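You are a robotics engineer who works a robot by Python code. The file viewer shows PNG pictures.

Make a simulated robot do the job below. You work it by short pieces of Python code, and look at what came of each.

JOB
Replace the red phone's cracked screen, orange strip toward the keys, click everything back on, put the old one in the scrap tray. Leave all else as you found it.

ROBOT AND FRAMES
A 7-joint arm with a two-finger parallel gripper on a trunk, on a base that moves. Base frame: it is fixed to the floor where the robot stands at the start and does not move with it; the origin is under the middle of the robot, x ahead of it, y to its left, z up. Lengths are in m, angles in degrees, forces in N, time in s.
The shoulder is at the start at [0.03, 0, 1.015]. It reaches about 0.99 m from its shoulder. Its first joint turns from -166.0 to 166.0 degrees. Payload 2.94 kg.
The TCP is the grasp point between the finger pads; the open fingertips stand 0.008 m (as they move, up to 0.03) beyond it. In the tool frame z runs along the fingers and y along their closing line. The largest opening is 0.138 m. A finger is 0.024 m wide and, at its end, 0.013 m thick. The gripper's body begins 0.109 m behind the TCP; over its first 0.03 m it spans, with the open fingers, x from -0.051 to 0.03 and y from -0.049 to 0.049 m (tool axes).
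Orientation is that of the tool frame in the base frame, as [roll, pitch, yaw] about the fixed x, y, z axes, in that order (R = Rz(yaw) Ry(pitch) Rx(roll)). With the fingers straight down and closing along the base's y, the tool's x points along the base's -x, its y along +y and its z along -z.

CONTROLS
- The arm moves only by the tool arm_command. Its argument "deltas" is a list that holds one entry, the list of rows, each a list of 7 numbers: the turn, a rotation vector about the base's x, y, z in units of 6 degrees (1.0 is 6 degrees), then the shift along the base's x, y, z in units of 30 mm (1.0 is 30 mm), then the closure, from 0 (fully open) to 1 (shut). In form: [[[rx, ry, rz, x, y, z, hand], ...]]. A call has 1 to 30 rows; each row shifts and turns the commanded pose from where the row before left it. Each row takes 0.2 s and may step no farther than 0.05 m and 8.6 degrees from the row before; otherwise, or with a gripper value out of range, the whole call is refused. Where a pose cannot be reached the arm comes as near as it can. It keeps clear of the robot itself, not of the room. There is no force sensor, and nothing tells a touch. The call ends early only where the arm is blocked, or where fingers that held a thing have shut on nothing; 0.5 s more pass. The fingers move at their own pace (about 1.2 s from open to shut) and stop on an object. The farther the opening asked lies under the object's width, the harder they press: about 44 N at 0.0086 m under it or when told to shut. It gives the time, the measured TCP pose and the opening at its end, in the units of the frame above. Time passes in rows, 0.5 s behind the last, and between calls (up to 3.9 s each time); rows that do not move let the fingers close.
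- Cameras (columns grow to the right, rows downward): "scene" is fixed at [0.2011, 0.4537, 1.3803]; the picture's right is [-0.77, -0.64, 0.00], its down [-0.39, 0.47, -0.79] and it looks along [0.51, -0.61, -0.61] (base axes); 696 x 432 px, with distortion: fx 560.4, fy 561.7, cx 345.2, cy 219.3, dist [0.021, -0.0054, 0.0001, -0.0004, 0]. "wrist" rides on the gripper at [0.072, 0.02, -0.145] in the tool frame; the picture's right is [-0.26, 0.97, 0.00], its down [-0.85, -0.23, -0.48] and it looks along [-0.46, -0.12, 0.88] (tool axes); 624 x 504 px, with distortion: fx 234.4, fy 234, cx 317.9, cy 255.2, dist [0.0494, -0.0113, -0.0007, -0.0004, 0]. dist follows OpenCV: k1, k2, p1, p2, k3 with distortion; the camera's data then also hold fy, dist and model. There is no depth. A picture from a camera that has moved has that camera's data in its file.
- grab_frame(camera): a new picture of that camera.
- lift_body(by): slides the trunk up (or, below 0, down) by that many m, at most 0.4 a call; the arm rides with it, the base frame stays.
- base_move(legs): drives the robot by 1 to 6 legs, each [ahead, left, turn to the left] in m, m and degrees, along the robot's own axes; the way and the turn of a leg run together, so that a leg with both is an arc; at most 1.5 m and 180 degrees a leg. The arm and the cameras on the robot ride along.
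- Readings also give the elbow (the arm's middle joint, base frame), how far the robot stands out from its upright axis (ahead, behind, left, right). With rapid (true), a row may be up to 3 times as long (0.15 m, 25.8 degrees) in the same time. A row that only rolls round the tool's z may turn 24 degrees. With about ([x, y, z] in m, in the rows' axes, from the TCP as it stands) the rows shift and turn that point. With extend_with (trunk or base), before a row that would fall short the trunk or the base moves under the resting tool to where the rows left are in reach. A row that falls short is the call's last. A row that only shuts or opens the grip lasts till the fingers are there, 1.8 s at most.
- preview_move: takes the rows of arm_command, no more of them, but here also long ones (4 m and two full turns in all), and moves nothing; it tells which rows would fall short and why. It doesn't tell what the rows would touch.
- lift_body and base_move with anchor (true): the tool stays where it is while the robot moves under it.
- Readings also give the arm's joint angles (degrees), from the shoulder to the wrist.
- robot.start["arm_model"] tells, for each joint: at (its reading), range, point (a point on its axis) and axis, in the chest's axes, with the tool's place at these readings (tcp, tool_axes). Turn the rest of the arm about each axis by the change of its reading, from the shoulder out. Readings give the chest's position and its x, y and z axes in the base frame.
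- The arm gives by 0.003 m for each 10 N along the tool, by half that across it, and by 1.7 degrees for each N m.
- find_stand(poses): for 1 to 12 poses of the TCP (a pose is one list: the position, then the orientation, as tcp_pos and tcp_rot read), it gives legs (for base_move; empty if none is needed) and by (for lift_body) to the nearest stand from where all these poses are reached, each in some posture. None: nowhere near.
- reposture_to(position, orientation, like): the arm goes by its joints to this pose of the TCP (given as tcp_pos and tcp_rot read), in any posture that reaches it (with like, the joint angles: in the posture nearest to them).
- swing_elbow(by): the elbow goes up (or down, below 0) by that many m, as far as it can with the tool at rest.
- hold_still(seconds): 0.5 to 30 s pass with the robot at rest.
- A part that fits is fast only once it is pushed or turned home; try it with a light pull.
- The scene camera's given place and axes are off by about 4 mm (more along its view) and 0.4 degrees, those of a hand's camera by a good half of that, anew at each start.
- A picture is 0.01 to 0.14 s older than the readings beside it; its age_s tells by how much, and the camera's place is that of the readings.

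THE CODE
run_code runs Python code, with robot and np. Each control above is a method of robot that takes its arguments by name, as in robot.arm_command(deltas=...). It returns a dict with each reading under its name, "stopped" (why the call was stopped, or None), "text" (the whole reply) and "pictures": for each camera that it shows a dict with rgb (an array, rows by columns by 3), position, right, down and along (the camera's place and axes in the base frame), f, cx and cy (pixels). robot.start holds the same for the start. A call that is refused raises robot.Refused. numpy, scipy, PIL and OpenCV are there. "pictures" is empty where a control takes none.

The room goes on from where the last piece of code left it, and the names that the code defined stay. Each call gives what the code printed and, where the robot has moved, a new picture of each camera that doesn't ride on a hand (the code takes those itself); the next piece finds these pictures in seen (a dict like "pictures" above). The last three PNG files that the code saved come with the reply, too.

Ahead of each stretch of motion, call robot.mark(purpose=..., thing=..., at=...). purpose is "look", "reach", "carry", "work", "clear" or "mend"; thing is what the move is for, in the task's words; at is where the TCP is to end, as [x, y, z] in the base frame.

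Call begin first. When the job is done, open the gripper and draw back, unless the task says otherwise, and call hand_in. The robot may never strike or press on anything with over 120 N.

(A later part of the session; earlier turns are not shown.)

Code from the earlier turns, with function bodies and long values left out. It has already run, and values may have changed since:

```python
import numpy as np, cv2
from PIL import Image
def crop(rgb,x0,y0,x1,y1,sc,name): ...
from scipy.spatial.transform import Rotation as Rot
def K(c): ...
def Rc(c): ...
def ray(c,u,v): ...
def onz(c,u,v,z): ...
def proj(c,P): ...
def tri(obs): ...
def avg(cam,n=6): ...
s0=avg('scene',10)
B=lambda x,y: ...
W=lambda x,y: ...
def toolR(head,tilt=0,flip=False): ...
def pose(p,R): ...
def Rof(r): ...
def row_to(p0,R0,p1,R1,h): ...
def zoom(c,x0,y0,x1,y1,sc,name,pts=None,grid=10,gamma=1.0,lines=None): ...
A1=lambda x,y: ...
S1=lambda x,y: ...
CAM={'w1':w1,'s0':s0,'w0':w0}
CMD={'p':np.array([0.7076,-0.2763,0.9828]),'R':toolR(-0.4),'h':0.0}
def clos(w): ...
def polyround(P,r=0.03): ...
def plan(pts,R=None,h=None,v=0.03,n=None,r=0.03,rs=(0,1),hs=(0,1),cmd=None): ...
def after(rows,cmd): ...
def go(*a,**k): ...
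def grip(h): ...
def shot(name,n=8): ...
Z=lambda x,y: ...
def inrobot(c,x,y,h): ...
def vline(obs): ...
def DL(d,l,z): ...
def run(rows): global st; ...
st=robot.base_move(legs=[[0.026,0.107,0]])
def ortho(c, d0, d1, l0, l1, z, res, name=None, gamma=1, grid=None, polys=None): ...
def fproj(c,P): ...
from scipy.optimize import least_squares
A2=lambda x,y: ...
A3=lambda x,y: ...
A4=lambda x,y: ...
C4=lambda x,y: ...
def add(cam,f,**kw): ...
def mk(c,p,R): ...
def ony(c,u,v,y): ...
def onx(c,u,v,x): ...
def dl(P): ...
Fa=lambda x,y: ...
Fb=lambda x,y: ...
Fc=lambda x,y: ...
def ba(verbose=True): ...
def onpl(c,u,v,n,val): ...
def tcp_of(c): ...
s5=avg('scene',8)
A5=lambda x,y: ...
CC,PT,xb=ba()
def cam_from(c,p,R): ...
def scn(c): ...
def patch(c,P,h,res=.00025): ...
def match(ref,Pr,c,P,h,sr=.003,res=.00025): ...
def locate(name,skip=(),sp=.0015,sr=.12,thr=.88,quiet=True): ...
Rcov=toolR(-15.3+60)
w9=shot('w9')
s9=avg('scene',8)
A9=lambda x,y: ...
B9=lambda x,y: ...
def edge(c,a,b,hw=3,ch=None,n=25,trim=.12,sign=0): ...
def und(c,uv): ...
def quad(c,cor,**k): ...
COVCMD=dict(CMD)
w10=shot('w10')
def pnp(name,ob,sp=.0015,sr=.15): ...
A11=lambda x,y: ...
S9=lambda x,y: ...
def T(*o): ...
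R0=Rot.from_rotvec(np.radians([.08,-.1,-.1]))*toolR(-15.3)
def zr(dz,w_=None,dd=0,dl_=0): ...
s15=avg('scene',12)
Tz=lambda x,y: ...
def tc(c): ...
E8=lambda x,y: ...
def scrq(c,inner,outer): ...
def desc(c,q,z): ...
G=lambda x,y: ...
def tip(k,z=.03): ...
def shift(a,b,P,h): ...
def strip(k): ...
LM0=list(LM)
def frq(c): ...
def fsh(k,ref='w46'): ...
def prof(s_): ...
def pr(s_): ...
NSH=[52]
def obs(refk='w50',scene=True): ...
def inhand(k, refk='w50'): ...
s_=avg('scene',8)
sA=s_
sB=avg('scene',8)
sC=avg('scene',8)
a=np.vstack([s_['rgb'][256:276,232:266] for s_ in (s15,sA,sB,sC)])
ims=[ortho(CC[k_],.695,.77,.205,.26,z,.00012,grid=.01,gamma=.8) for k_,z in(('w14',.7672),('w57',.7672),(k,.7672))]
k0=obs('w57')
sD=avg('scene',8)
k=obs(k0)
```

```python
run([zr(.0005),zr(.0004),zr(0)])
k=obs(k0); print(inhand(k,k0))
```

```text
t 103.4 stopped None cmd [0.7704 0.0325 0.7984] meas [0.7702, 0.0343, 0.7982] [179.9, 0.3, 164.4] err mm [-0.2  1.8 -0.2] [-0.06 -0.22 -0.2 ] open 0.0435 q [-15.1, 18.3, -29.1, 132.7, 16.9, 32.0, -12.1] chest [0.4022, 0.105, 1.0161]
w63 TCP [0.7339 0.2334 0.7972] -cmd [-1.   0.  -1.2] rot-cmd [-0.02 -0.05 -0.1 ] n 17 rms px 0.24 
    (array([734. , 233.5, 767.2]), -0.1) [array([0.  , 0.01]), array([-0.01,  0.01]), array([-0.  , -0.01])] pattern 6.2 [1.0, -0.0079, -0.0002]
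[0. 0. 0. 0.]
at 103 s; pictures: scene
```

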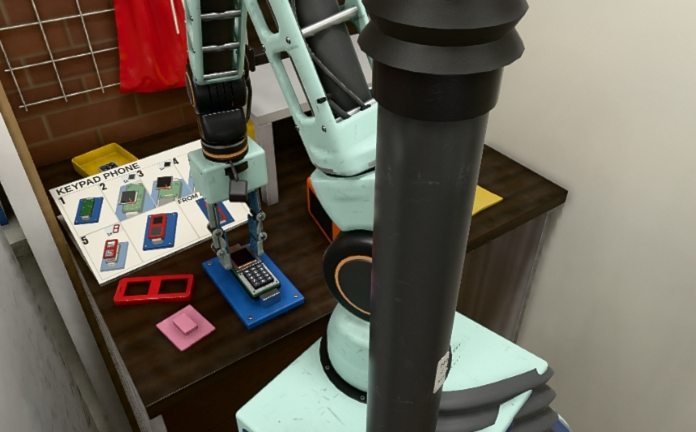

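```python
robot.mark(purpose='clear',thing="screen's metal frame",at=list(DL(.735,.2334,.82)))
run([zr(-.0018),zr(0,.052)])
k=obs(k0)
Pc=COVCMD['p']+DL(-.0003+.0003,-.0005+.0008,0); Pc[2]=.7622
robot.mark(purpose='reach',thing="red phone's front cover",at=list(Pc))
go([DL(.735,.2334,.825),Pc+[0,0,.055],Pc+[0,0,.001]],R=Rcov,h=clos(.066),n=17,r=.03,rs=(.1,.8),hs=(.15,.5))
w70=shot('w70'); CC['w9']['cmd']=w9['cmd']
c=CC['w9']
LMC=[('b%d'%i,c,P,h) for i,(P,h) in enumerate([(PT['scrFL'],.007),(DL(.7935,.283,.738),.006),(DL(.780,.248,.7576),.004),(DL(.780,.218,.7576),.004),(PT['pkNR'],.006),(PT['pkNL'],.006),(PT['pkFR'],.006),(PT['pkFL'],.005),(DL(.8459,.4376,.7326),.012),(DL(.874,.222,.734),.006),(DL(.868,.306,.735),.008),(DL(.862,.257,.733),.008)])]
LM=LMC; locate('w10'); locate('w70'); LM=LM0
a=np.hstack([c_['rgb'][135:315,245:385] for c_ in(w10,w70)]); crop(a,0,0,280,180,5,'b.png')
s70=avg('scene',8); a=np.hstack([s_['rgb'][238:300,218:286] for s_ in (s9,s70)]); crop((255*(a/255.)**.7),0,0,136,62,10,'a.png')
```

```text
t 104.1 stopped None cmd [0.7704 0.0325 0.7966] meas [0.7713, 0.0338, 0.7974] [179.9, 0.3, 164.5] err mm [0.9 1.3 0.8] [-0.06 -0.22 -0.1 ] open 0.0517 q [-15.2, 18.4, -29.1, 132.5, 17.0, 32.0, -12.1] chest [0.402, 0.105, 1.0162]
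w64 TCP [0.7347 0.2344 0.7975] -cmd [-0.2  1.   0.9] rot-cmd [-0.05 -0.09 -0.09] n 18 rms px 0.22 
    (array([734.8, 234.4, 767.5]), -0.09) [array([0.03, 0.29]), array([ 0.02, -0.34]), array([ 0.2 , -0.18])] pattern 1.79 [1.0, -0.0079, 0.0]
t 107.8 stopped None cmd [0.8537 0.1518 0.7632] meas [0.8524, 0.1542, 0.7647] [180.0, 0.2, -135.3] err mm [-1.3  2.4  1.5] [ 0.14 -0.14  0.  ] open 0.0641 q [-17.7, 29.8, -12.3, 118.1, 11.3, 33.1, -47.6] chest [0.402, 0.105, 1.0155]
w10 TCP [0.7848 0.368  0.7586] -cmd [ 0.8 -2.  -0.9] rot-cmd [ 0.11 -0.08 -0.14] n 12 rms px 0.11 
w70 TCP [0.7836 0.3705 0.7643] -cmd [-0.4  0.2  1.1] rot-cmd [ 0.16 -0.21 -0.17] n 12 rms px 0.18
at 108 s; pictures: scene, b.png, a.png
```

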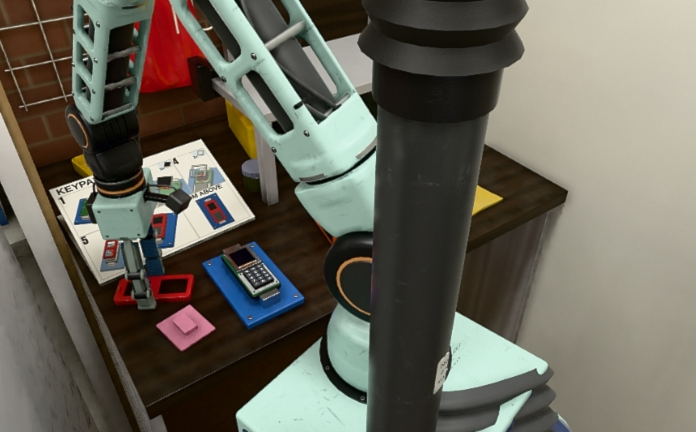

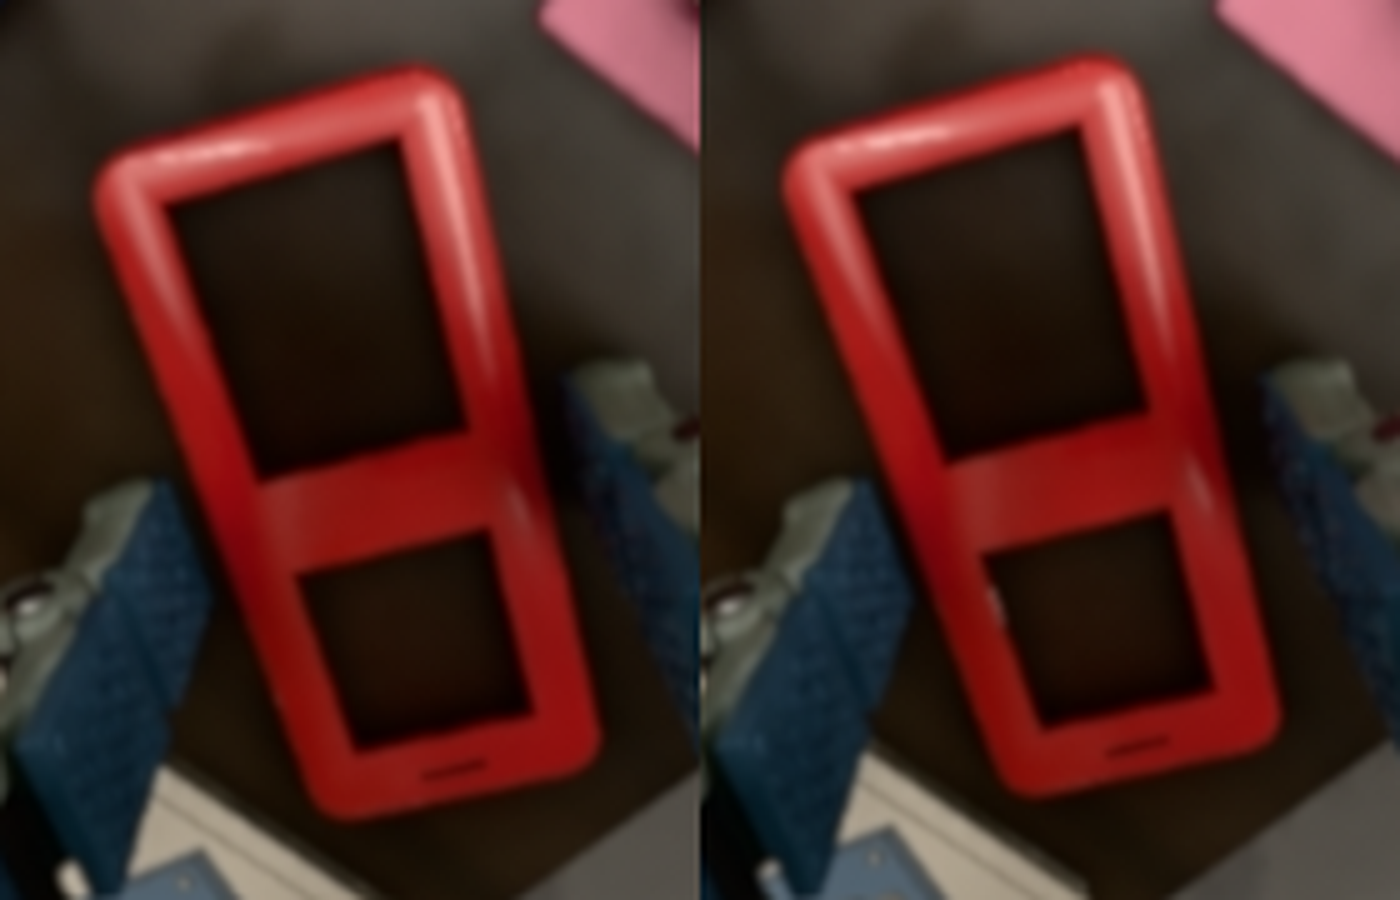

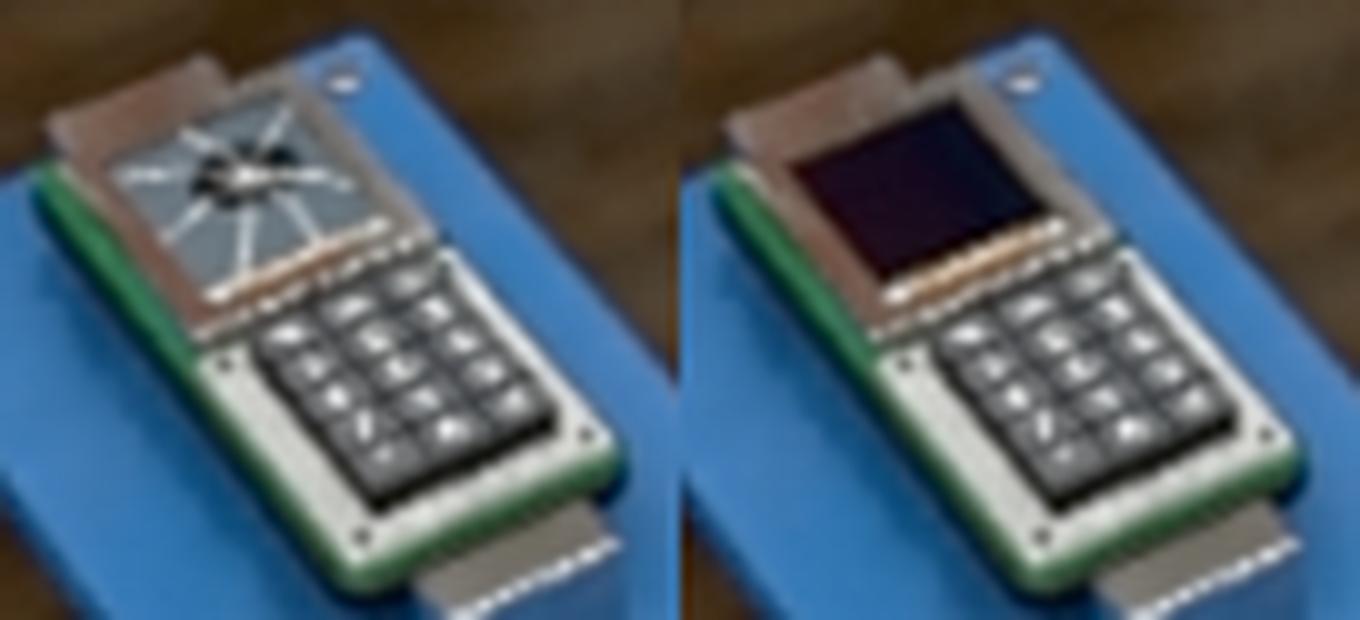

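```python
run([zr(-.001,.060,.0005,-.0013),zr(-.0008,.058,.0004,-.001),zr(0,.043),zr(0,.043)])
LM=LMC; w71=shot('w71'); locate('w71'); LM=LM0
assert .049<st['opening']<.054
CMD['p']=CMD['p']+DL(-.0005,.0003,.0007)
robot.mark(purpose='carry',thing="red phone's front cover",at=list(DL(.7088,.2334,.795)))
go([CMD['p']+[0,0,.06],DL(.7088,.2334,.826),DL(.7088,.2334,.809)],R=R0,n=17,r=.025,rs=(.25,.88))
w72=shot('w72'); locate('w72',skip=('k',)); print(tip('w72'),tip('w6'),tip('w5'))
zoom(w72,200,100,460,350,4.5,'a.png')
s72=avg('scene',8); zoom(s72,195,220,315,325,10,'c.png',gamma=.7)
```

```text
t 109.3 stopped None cmd [0.8539 0.1493 0.7614] meas [0.8531, 0.1513, 0.7625] [180.0, 0.2, -135.3] err mm [-0.8  2.   1.1] [ 0.14 -0.14  0.  ] open 0.0516 q [-17.2, 29.9, -12.2, 118.1, 11.4, 32.9, -48.1] chest [0.402, 0.105, 1.0155]
w71 TCP [0.7846 0.3678 0.7625] -cmd [-0.3 -0.2  1.1] rot-cmd [ 0.17 -0.22 -0.18] n 12 rms px 0.16 
t 113.0 stopped None cmd [0.7452 0.0394 0.809 ] meas [0.7455, 0.0418, 0.8082] [179.9, 0.3, 164.6] err mm [ 0.3  2.4 -0.8] [-0.06 -0.22  0.  ] open 0.0516 q [-19.5, 13.7, -32.6, 136.7, 13.9, 32.2, -9.2] chest [0.4022, 0.1048, 1.0137]
w72 TCP [0.7091 0.2348 0.8089] -cmd [ 0.3  1.4 -0.1] rot-cmd [-0.21  0.03 -0.  ] n 12 rms px 0.08 
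Traceback (most recent call last):
  File "code75", line 8, in <module>
    w72=shot('w72'); locate('w72',skip=('k',)); print(tip('w72'),tip('w6'),tip('w5'))
                                                                           ~~~^^^^^^
  File "code52", line 3, in tip
    c=CC[k]; return np.round(dl(c['p']+c['R'].apply([0,0,z]))*1000,1),round(float(np.degrees((c['R']*R0.inv()).as_rotvec())[2]),2)
                                ~^^^^^
KeyError: 'p'
at 113 s; pictures: scene
```

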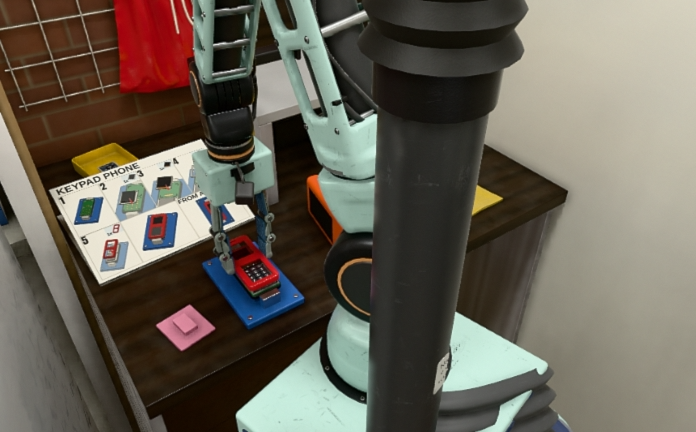

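```python
Hh=lambda x,y:(245+x/5-.4,135+y/5-.4)
W1=[Hh(*q) for q in[(160,210),(398,140),(468,432),(256,490)]]; W2=[Hh(*q) for q in[(295,582),(490,530),(533,717),(353,760)]]
def cvq(c):
    o=[]
    for q in(W1,W2):
        q=np.array(q)
        for hw in(4,2.5): q=quad(tc(c),q,hw=hw,sign=-1,ch=[1,-.5,-.5],trim=.06)
        o+=list(q)
    return np.array(o)
M=np.array([onz(tc(w9),*uv,.0201) for uv in cvq(w9)]); M0=np.array([0,0,.0201])
def cvpose(c,sr=.5):
    q=cvq(c); f=lambda x:np.r_[((fproj(tc(c),M0+x[:3]/1000+Rot.from_rotvec(np.radians(x[3:])).apply(M-M0))-q)/.15).ravel(),x[3:5]/sr]
    s_=least_squares(f,np.zeros(6)); return np.round(s_.x,2),round(float(np.std(s_.fun[:16])*.15),2)
for k in('w6','w7','w8','w9','w10','w71','w72'): print(k,cvpose(CAM[k]))
print(tip('w72'),tip('w6'))
zoom(w72,200,100,460,350,4.5,'a.png')
ims=[ortho(CC[k],.635,.78,.198,.268,z,.00015,grid=.01,gamma=.8) for k,z in(('w6',.7685),('w72',.7685+CC['w72']['p'][2]-.7898-.005))]
Image.fromarray(np.hstack(ims)).save('b.png')
```

```text
w6 (array([ 0.02,  0.1 , -1.58, -0.01,  0.46,  0.11]), 0.22)
w7 (array([-0.01,  0.17, -0.19, -0.04, -0.53, -0.  ]), 0.12)
w8 (array([ 0.25,  0.15, -0.62, -0.19, -0.08,  0.01]), 0.3)
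w9 (array([ 0.,  0., -0., -0.,  0.,  0.]), 0.0)
w10 (array([ 0.11,  0.53,  1.8 , -0.35, -0.18, -0.05]), 0.09)
w71 (array([-0.28,  0.01,  5.76, -0.07, -0.32, -0.06]), 0.07)
w72 (array([-0.34,  0.19,  5.89,  0.51, -0.73, -0.  ]), 0.28)
(array([709.1, 234.7, 778.9]), -0.0) (array([708.9, 233.4, 759.8]), 0.13)
at 113 s; pictures: a.png, b.png
```

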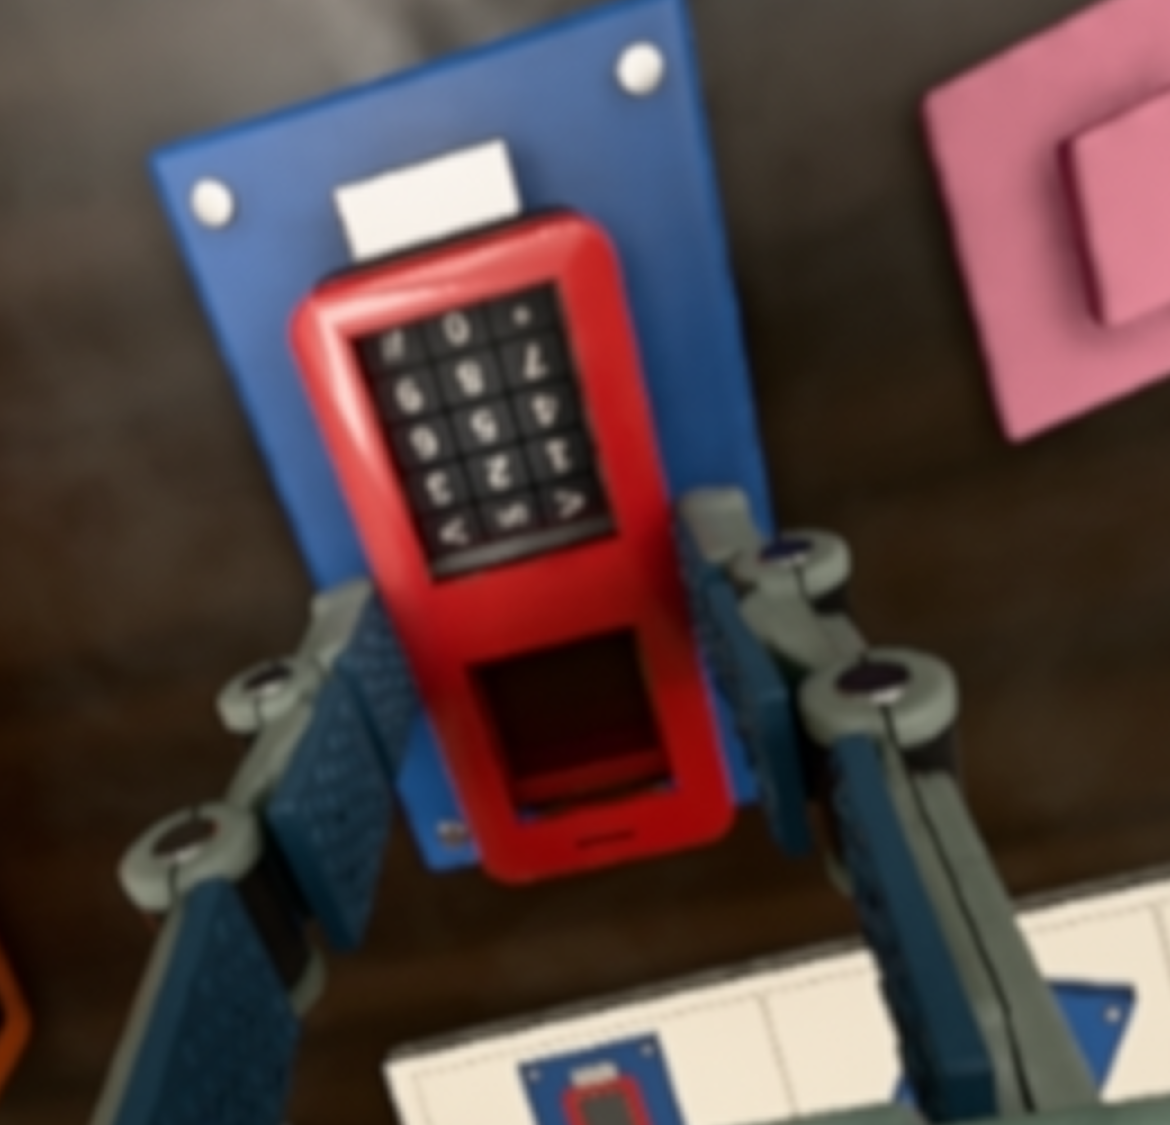

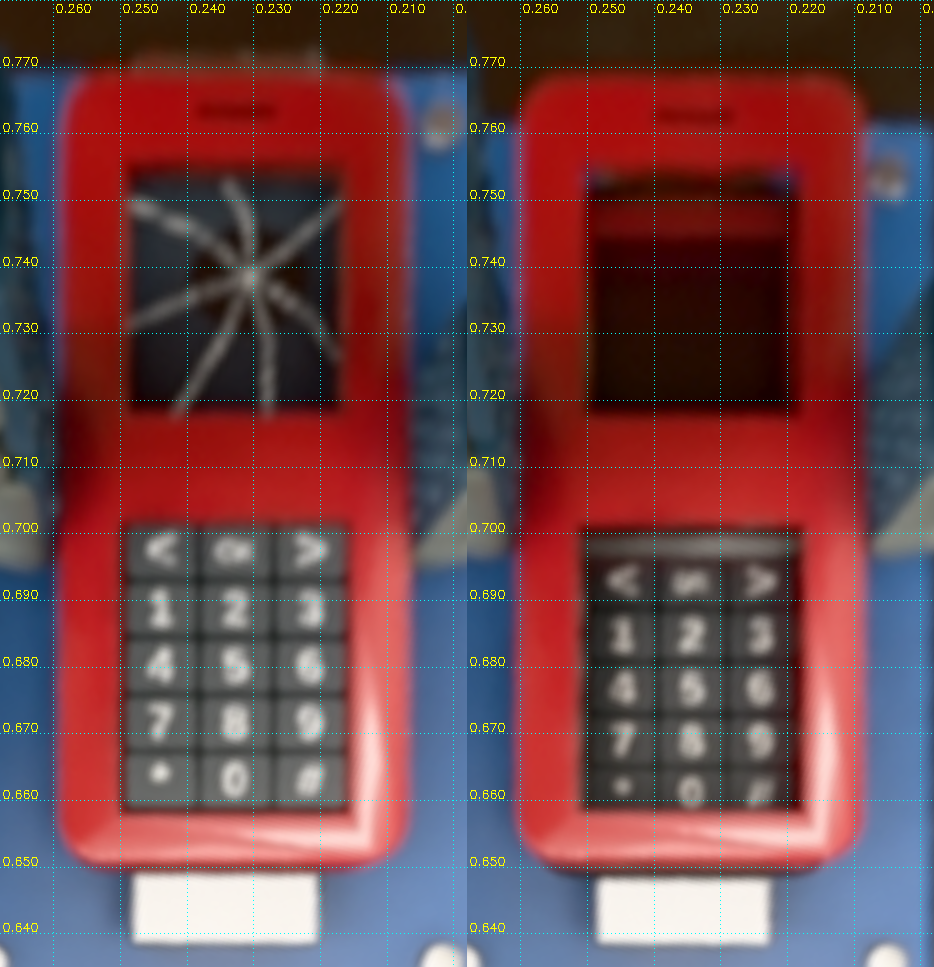

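```python
r1=zr(-.002,None,-.0003,-.001); r1[2]=.1/6
run([r1,zr(-.003),zr(-.002)])
w73=shot('w73'); locate('w73',skip=('k',)); tp=tip('w73'); print(tp)
ims=[ortho(CC[k],.635,.78,.198,.268,z,.00015,grid=.01,gamma=.8) for k,z in(('w6',.7685),('w73',.7685+CC['w73']['p'][2]-.7958))]
Image.fromarray(np.hstack(ims)).save('b.png')
s73=avg('scene',8); zoom(s73,195,230,315,335,10,'c.png',gamma=.7)
```

```text
t 113.8 stopped None cmd [0.7446 0.0385 0.802 ] meas [0.7458, 0.0396, 0.8028] [179.9, 0.3, 164.6] err mm [1.2 1.1 0.8] [-0.06 -0.22 -0.1 ] open 0.0516 q [-18.6, 14.7, -32.0, 136.9, 15.1, 31.3, -10.6] chest [0.4023, 0.1049, 1.0138]
w73 TCP [0.7088 0.233  0.8028] -cmd [0.3 0.6 0.8] rot-cmd [-0.09  0.02 -0.13] n 12 rms px 0.07 
(array([708.8, 233. , 772.8]), -0.03)
at 114 s; pictures: scene, b.png, c.png
```

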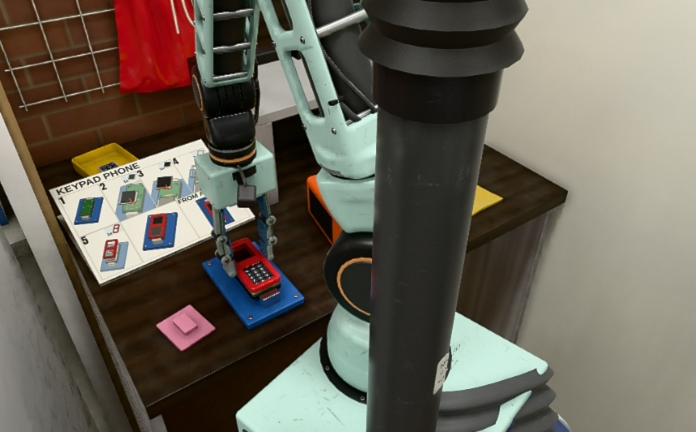

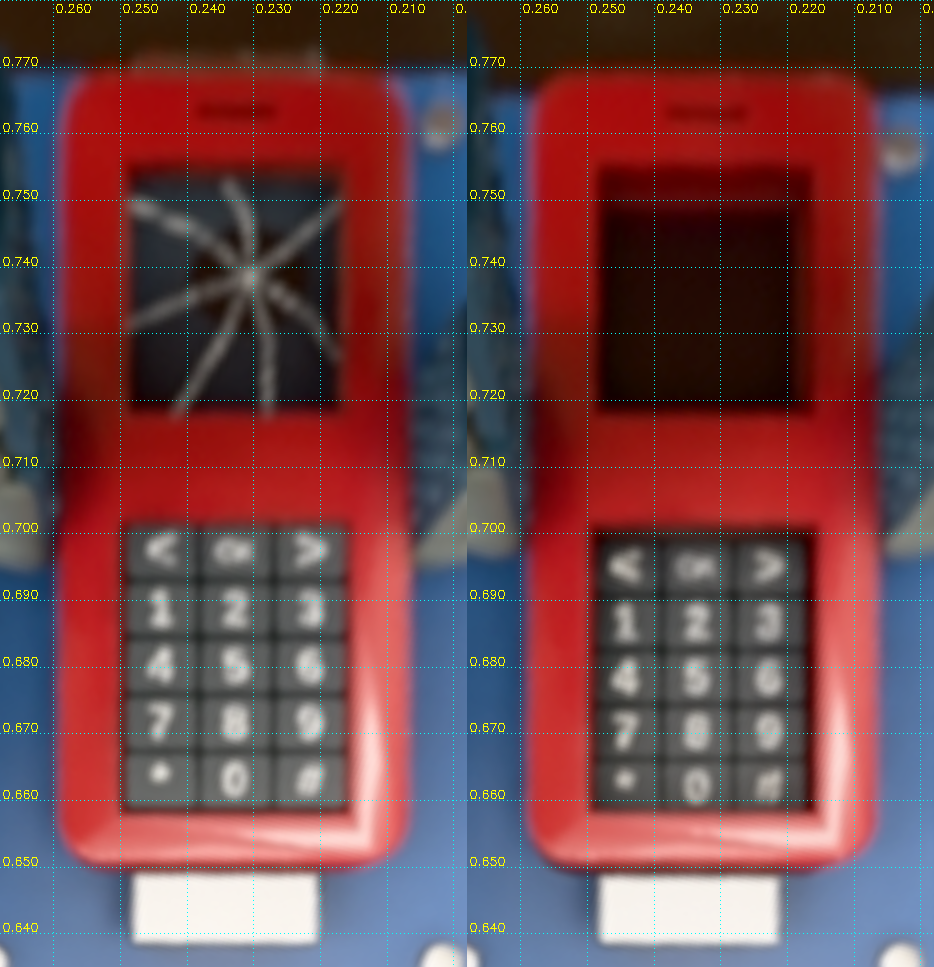

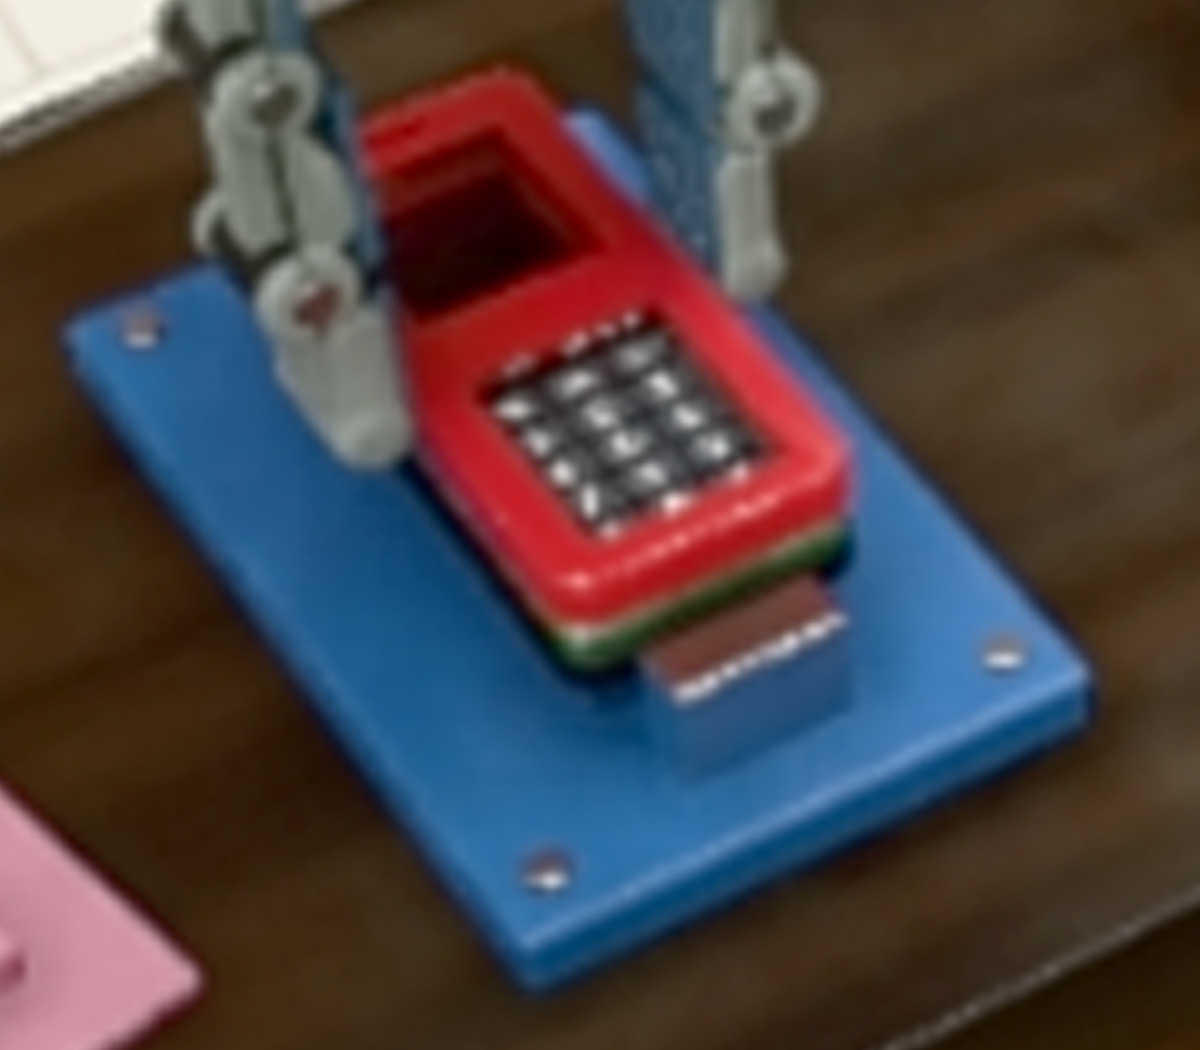

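```python
robot.mark(purpose='work',thing="red phone's front cover (click it on)",at=list(DL(.7087,.2334,.7958)))
run([zr(-.0015,None,0,.0003),zr(-.002),zr(-.002),zr(-.002),zr(-.0015)])
def csh(k,refk='w6'):
    return [ (lambda x: x[0] if x else None)(shift(refk,k,DL(d,l,z),h)) for d,l,z,h in((.7635,.2328,.7695,.006),(.7015,.250,.7697,.003),(.7015,.216,.7697,.003),(.658,.250,.7697,.003),(.658,.216,.7697,.003))]
w74=shot('w74'); locate('w74',skip=('k',)); print(tip('w74'),csh('w74'))
s74=avg('scene',8); a=np.hstack([s_['rgb'][236:306,216:286] for s_ in (s5,s74)]); crop((255*(a/255.)**.7),0,0,140,70,10,'a.png')
```

```text
t 115.0 stopped None cmd [0.7447 0.0388 0.793 ] meas [0.7452, 0.0396, 0.7957] [179.9, 0.3, 164.6] err mm [0.5 0.8 2.7] [-0.06 -0.22 -0.1 ] open 0.0521 q [-17.8, 15.7, -31.2, 137.0, 16.2, 30.3, -11.6] chest [0.4018, 0.1051, 1.014]
w74 TCP [0.7086 0.2333 0.7965] -cmd [0.1 0.6 3.5] rot-cmd [-0.08 -0.03 -0.07] n 12 rms px 0.1 
(array([708.6, 233.3, 766.5]), 0.03) [array([ 0.03, -0.16]), array([-0.33,  0.01]), array([-0.23, -0.07]), array([ 0.04, -0.02]), array([-0.03,  0.04])]
at 115 s; pictures: scene, a.png
```

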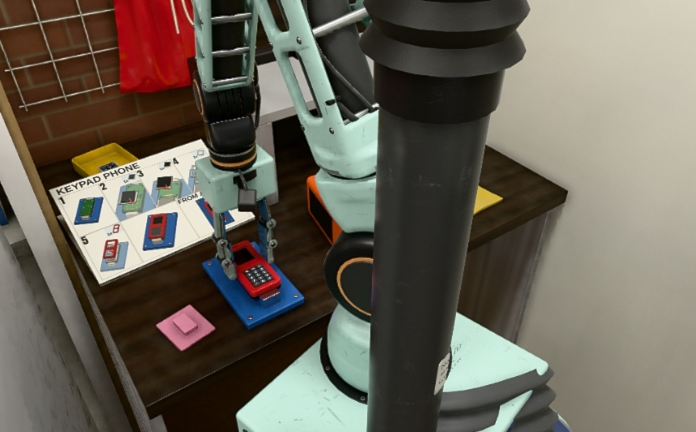

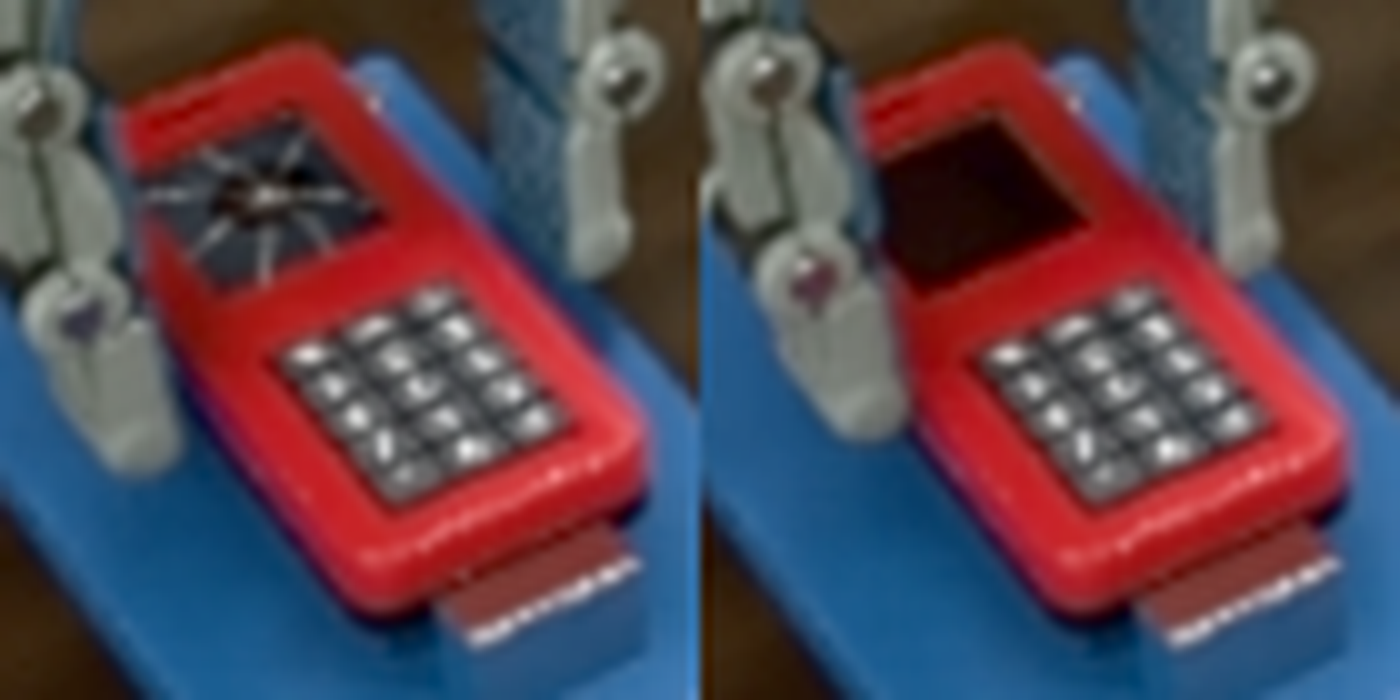

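```python
def cob():
    k='w%d'%NSH[0]; NSH[0]+=1; shot(k,5); locate(k,skip=('k',)); print('   ',tip(k),csh(k,'w74'),st['chest axes'][0]); return k
NSH[0]=75
run([zr(-.002),zr(-.002),zr(-.0015),zr(-.001),zr(0)]); k=cob(); zc=CC[k]['p'][2]
robot.mark(purpose='work',thing="red phone's front cover (light pull)",at=list(DL(.7087,.2334,zc)))
up=zc-.001-CMD['p'][2]
run([zr(up*.4),zr(up*.35),zr(up*.25),zr(.0008),zr(.0008),zr(.0008),zr(0)]); k=cob()
s_=avg('scene',8); a=np.hstack([q['rgb'][236:306,216:286] for q in (s74,s_)]); crop((255*(a/255.)**.7),0,0,140,70,10,'a.png')
```

```text
t 116.1 stopped None cmd [0.7447 0.0388 0.7865] meas [0.7452, 0.0396, 0.7956] [179.8, 0.3, 164.6] err mm [0.5 0.8 9.1] [ 0.03 -0.24 -0.1 ] open 0.0521 q [-17.6, 15.9, -31.1, 136.9, 16.4, 30.2, -11.8] chest [0.4008, 0.104, 1.0152]
w75 TCP [0.7086 0.2333 0.7965] -cmd [ 0.1  0.6 10. ] rot-cmd [-0.07 -0.08 -0.08] n 12 rms px 0.09 
    (array([708.7, 233.3, 766.5]), 0.02) [array([-0.03,  0.05]), array([-0.02, -0.01]), array([-0.01,  0.  ]), array([0.  , 0.05]), array([-0.  ,  0.02])] [1.0, -0.0078, 0.002]
t 117.6 stopped None cmd [0.7447 0.0388 0.7979] meas [0.7452, 0.0397, 0.7957] [179.9, 0.3, 164.6] err mm [ 0.5  0.9 -2.2] [-0.06 -0.22 -0.1 ] open 0.0515 q [-17.8, 15.5, -31.2, 137.2, 16.0, 30.2, -11.4] chest [0.4031, 0.1048, 1.0138]
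w76 TCP [0.7086 0.2333 0.7965] -cmd [ 0.1  0.6 -1.3] rot-cmd [-0.09 -0.07 -0.08] n 12 rms px 0.09 
    (array([708.7, 233.3, 766.5]), 0.02) [array([0.03, 0.06]), array([-0.  ,  0.01]), array([0.01, 0.  ]), array([0.01, 0.04]), array([0.05, 0.01])] [1.0, -0.0079, -0.0002]
at 118 s; pictures: scene, a.png
```

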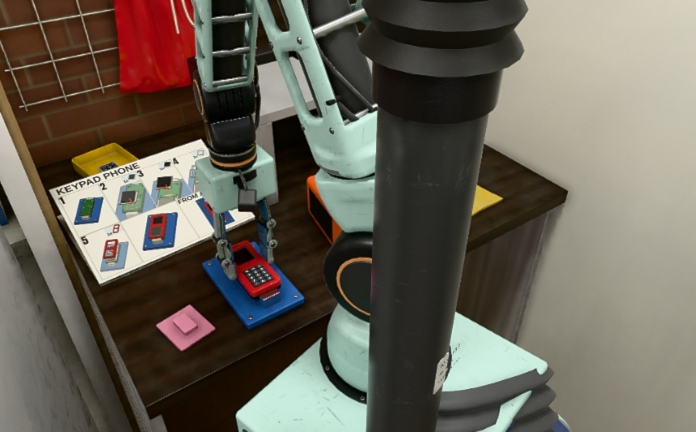

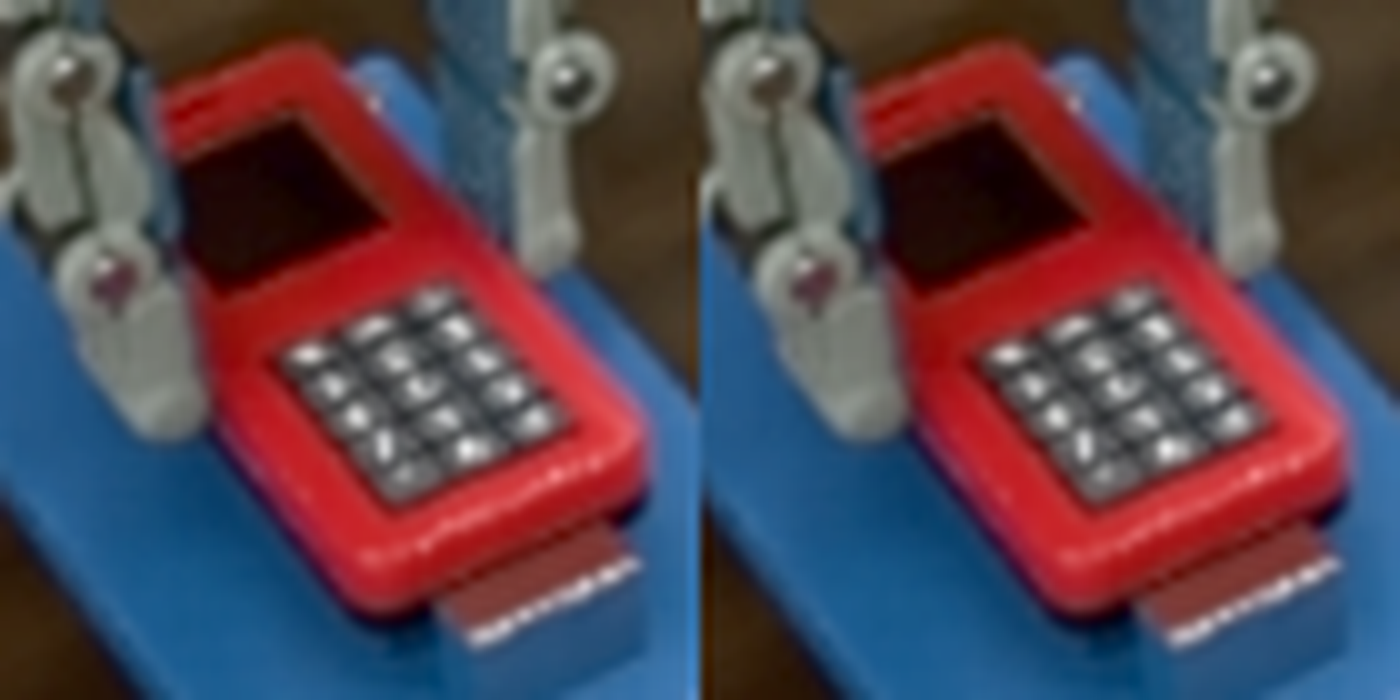

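```python
run([zr(.0005),zr(.0005),zr(0)]); k=cob()
```

```text
t 118.3 stopped None cmd [0.7447 0.0388 0.7989] meas [0.7452, 0.0397, 0.7957] [179.9, 0.3, 164.6] err mm [ 0.5  0.9 -3.2] [-0.06 -0.22 -0.1 ] open 0.0515 q [-17.8, 15.5, -31.2, 137.2, 16.0, 30.2, -11.4] chest [0.4032, 0.1047, 1.0139]
w77 TCP [0.7086 0.2333 0.7965] -cmd [ 0.1  0.6 -2.3] rot-cmd [-0.08 -0.06 -0.08] n 12 rms px 0.09 
    (array([708.7, 233.3, 766.5]), 0.02) [array([0.04, 0.09]), array([0., 0.]), array([ 0.03, -0.01]), array([0.02, 0.04]), array([0.04, 0.  ])] [1.0, -0.0079, -0.0004]
at 118 s; pictures: scene
```

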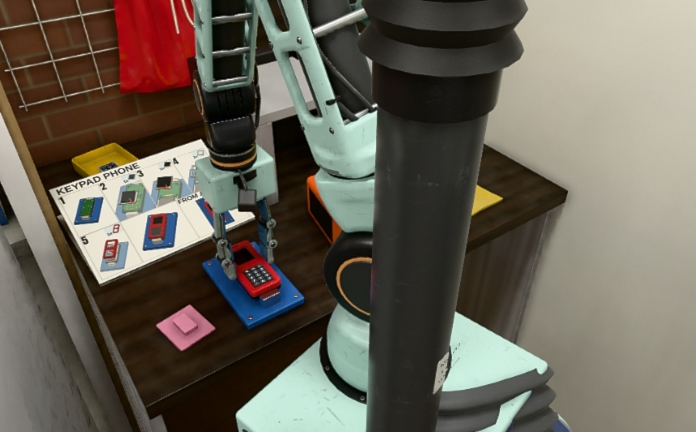

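```python
end=DL(.675,.25,.925)
robot.mark(purpose='clear',thing="red phone",at=list(end))
run([zr(-.003),zr(0,.068)])
k=cob()
go([DL(.7085,.234,.84),end],h=0.0,n=9,r=.03,hs=(.1,.8))
wE=shot('wE'); sE=avg('scene',10)
zoom(wE,130,60,530,380,3,'a.png',gamma=.8)
a=np.hstack([q['rgb'][230:335,195:315] for q in (s0,sE)]); crop((255*(a/255.)**.7),0,0,240,105,6,'b.png')
a=np.hstack([q['rgb'][0:360,0:360] for q in (s0,sE)]); crop((255*(a/255.)**.7),0,0,720,360,2,'c.png')
```

```text
t 119.0 stopped None cmd [0.7447 0.0388 0.7959] meas [0.745, 0.039, 0.7938] [179.9, 0.3, 164.6] err mm [ 0.3  0.2 -2.1] [-0.06 -0.22 -0.1 ] open 0.0682 q [-17.5, 15.6, -31.1, 137.3, 16.2, 30.0, -11.8] chest [0.4029, 0.1048, 1.014]
w78 TCP [0.7082 0.2325 0.7959] -cmd [-0.3 -0.2  0. ] rot-cmd [-0.1  -0.07 -0.08] n 14 rms px 0.16 
    (array([708.3, 232.5, 765.9]), 0.02) [array([0.07, 0.16]), array([ 0.17, -0.01]), array([-0.06,  0.22]), array([-0.01,  0.11]), array([ 0.07, -0.02])] [1.0, -0.0079, 0.0]
t 121.3 stopped None cmd [0.7169 0.0643 0.925 ] meas [0.7185, 0.0646, 0.9263] [179.8, 0.1, 164.8] err mm [1.6 0.3 1.3] [ 0.09 -0.05  0.1 ] open 0.1375 q [-25.7, -9.3, -30.6, 133.8, -5.7, 54.1, 13.5] chest [0.4029, 0.1048, 1.014]
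at 121 s; pictures: scene, a.png, b.png, c.png
```

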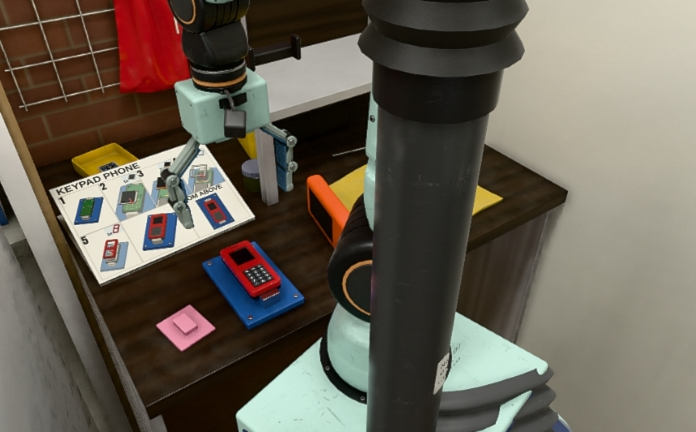

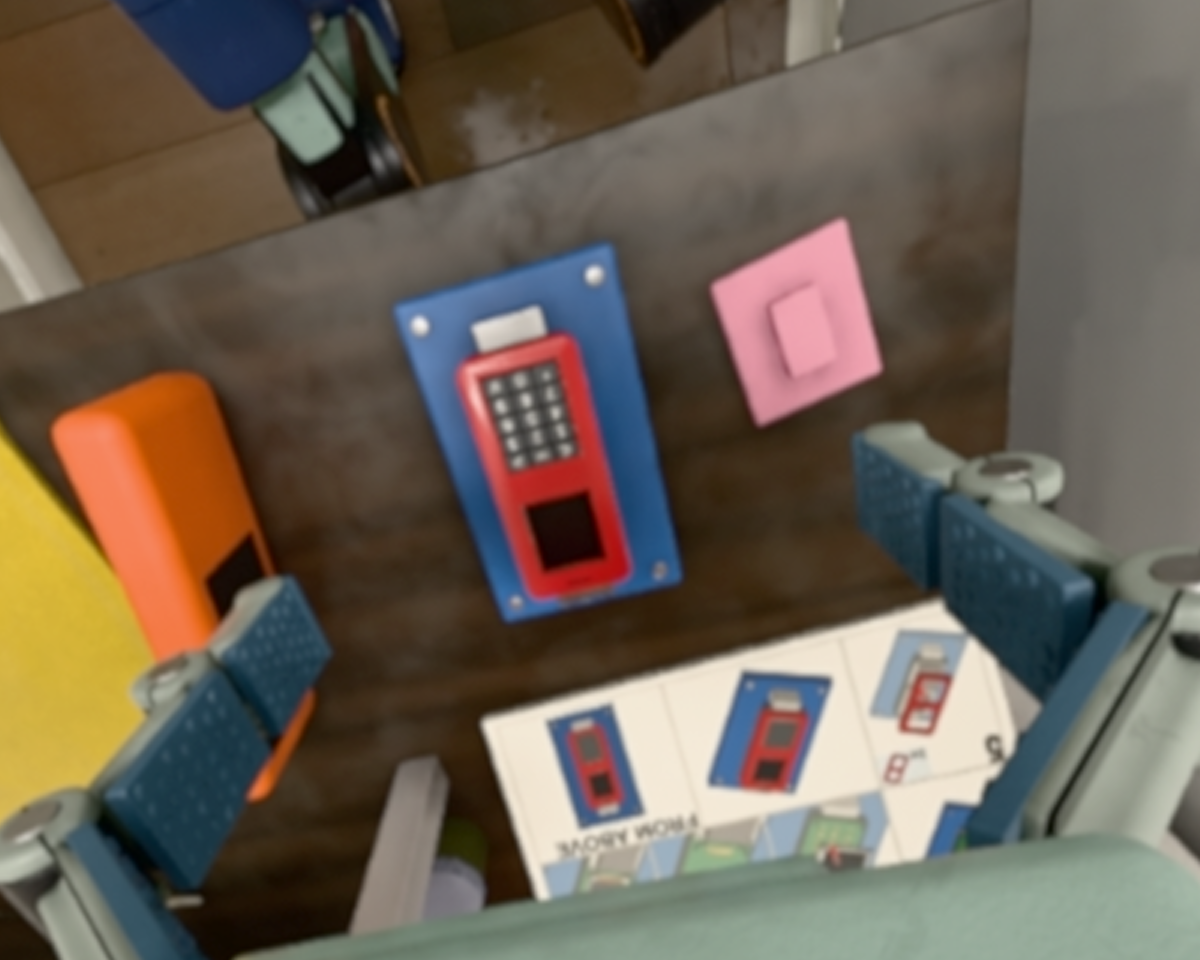

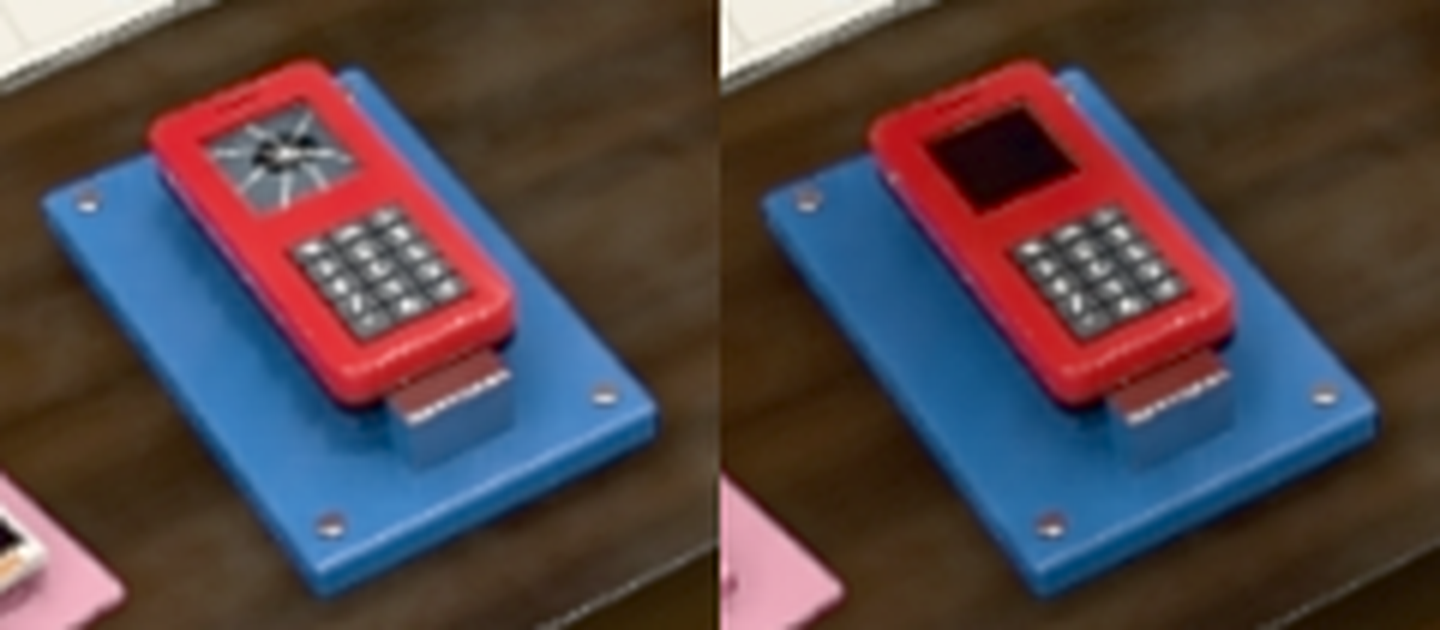

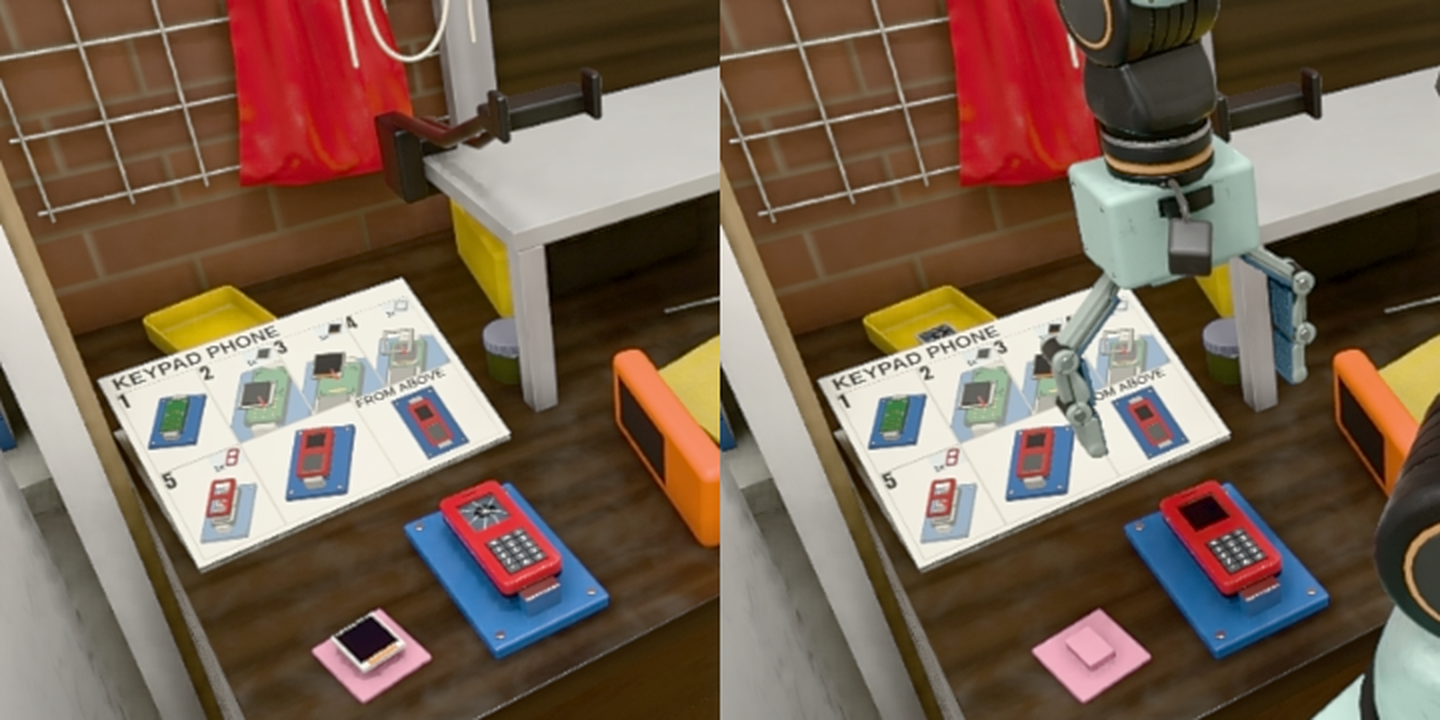

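Request:
hand_in()

```text
Handed in.
```

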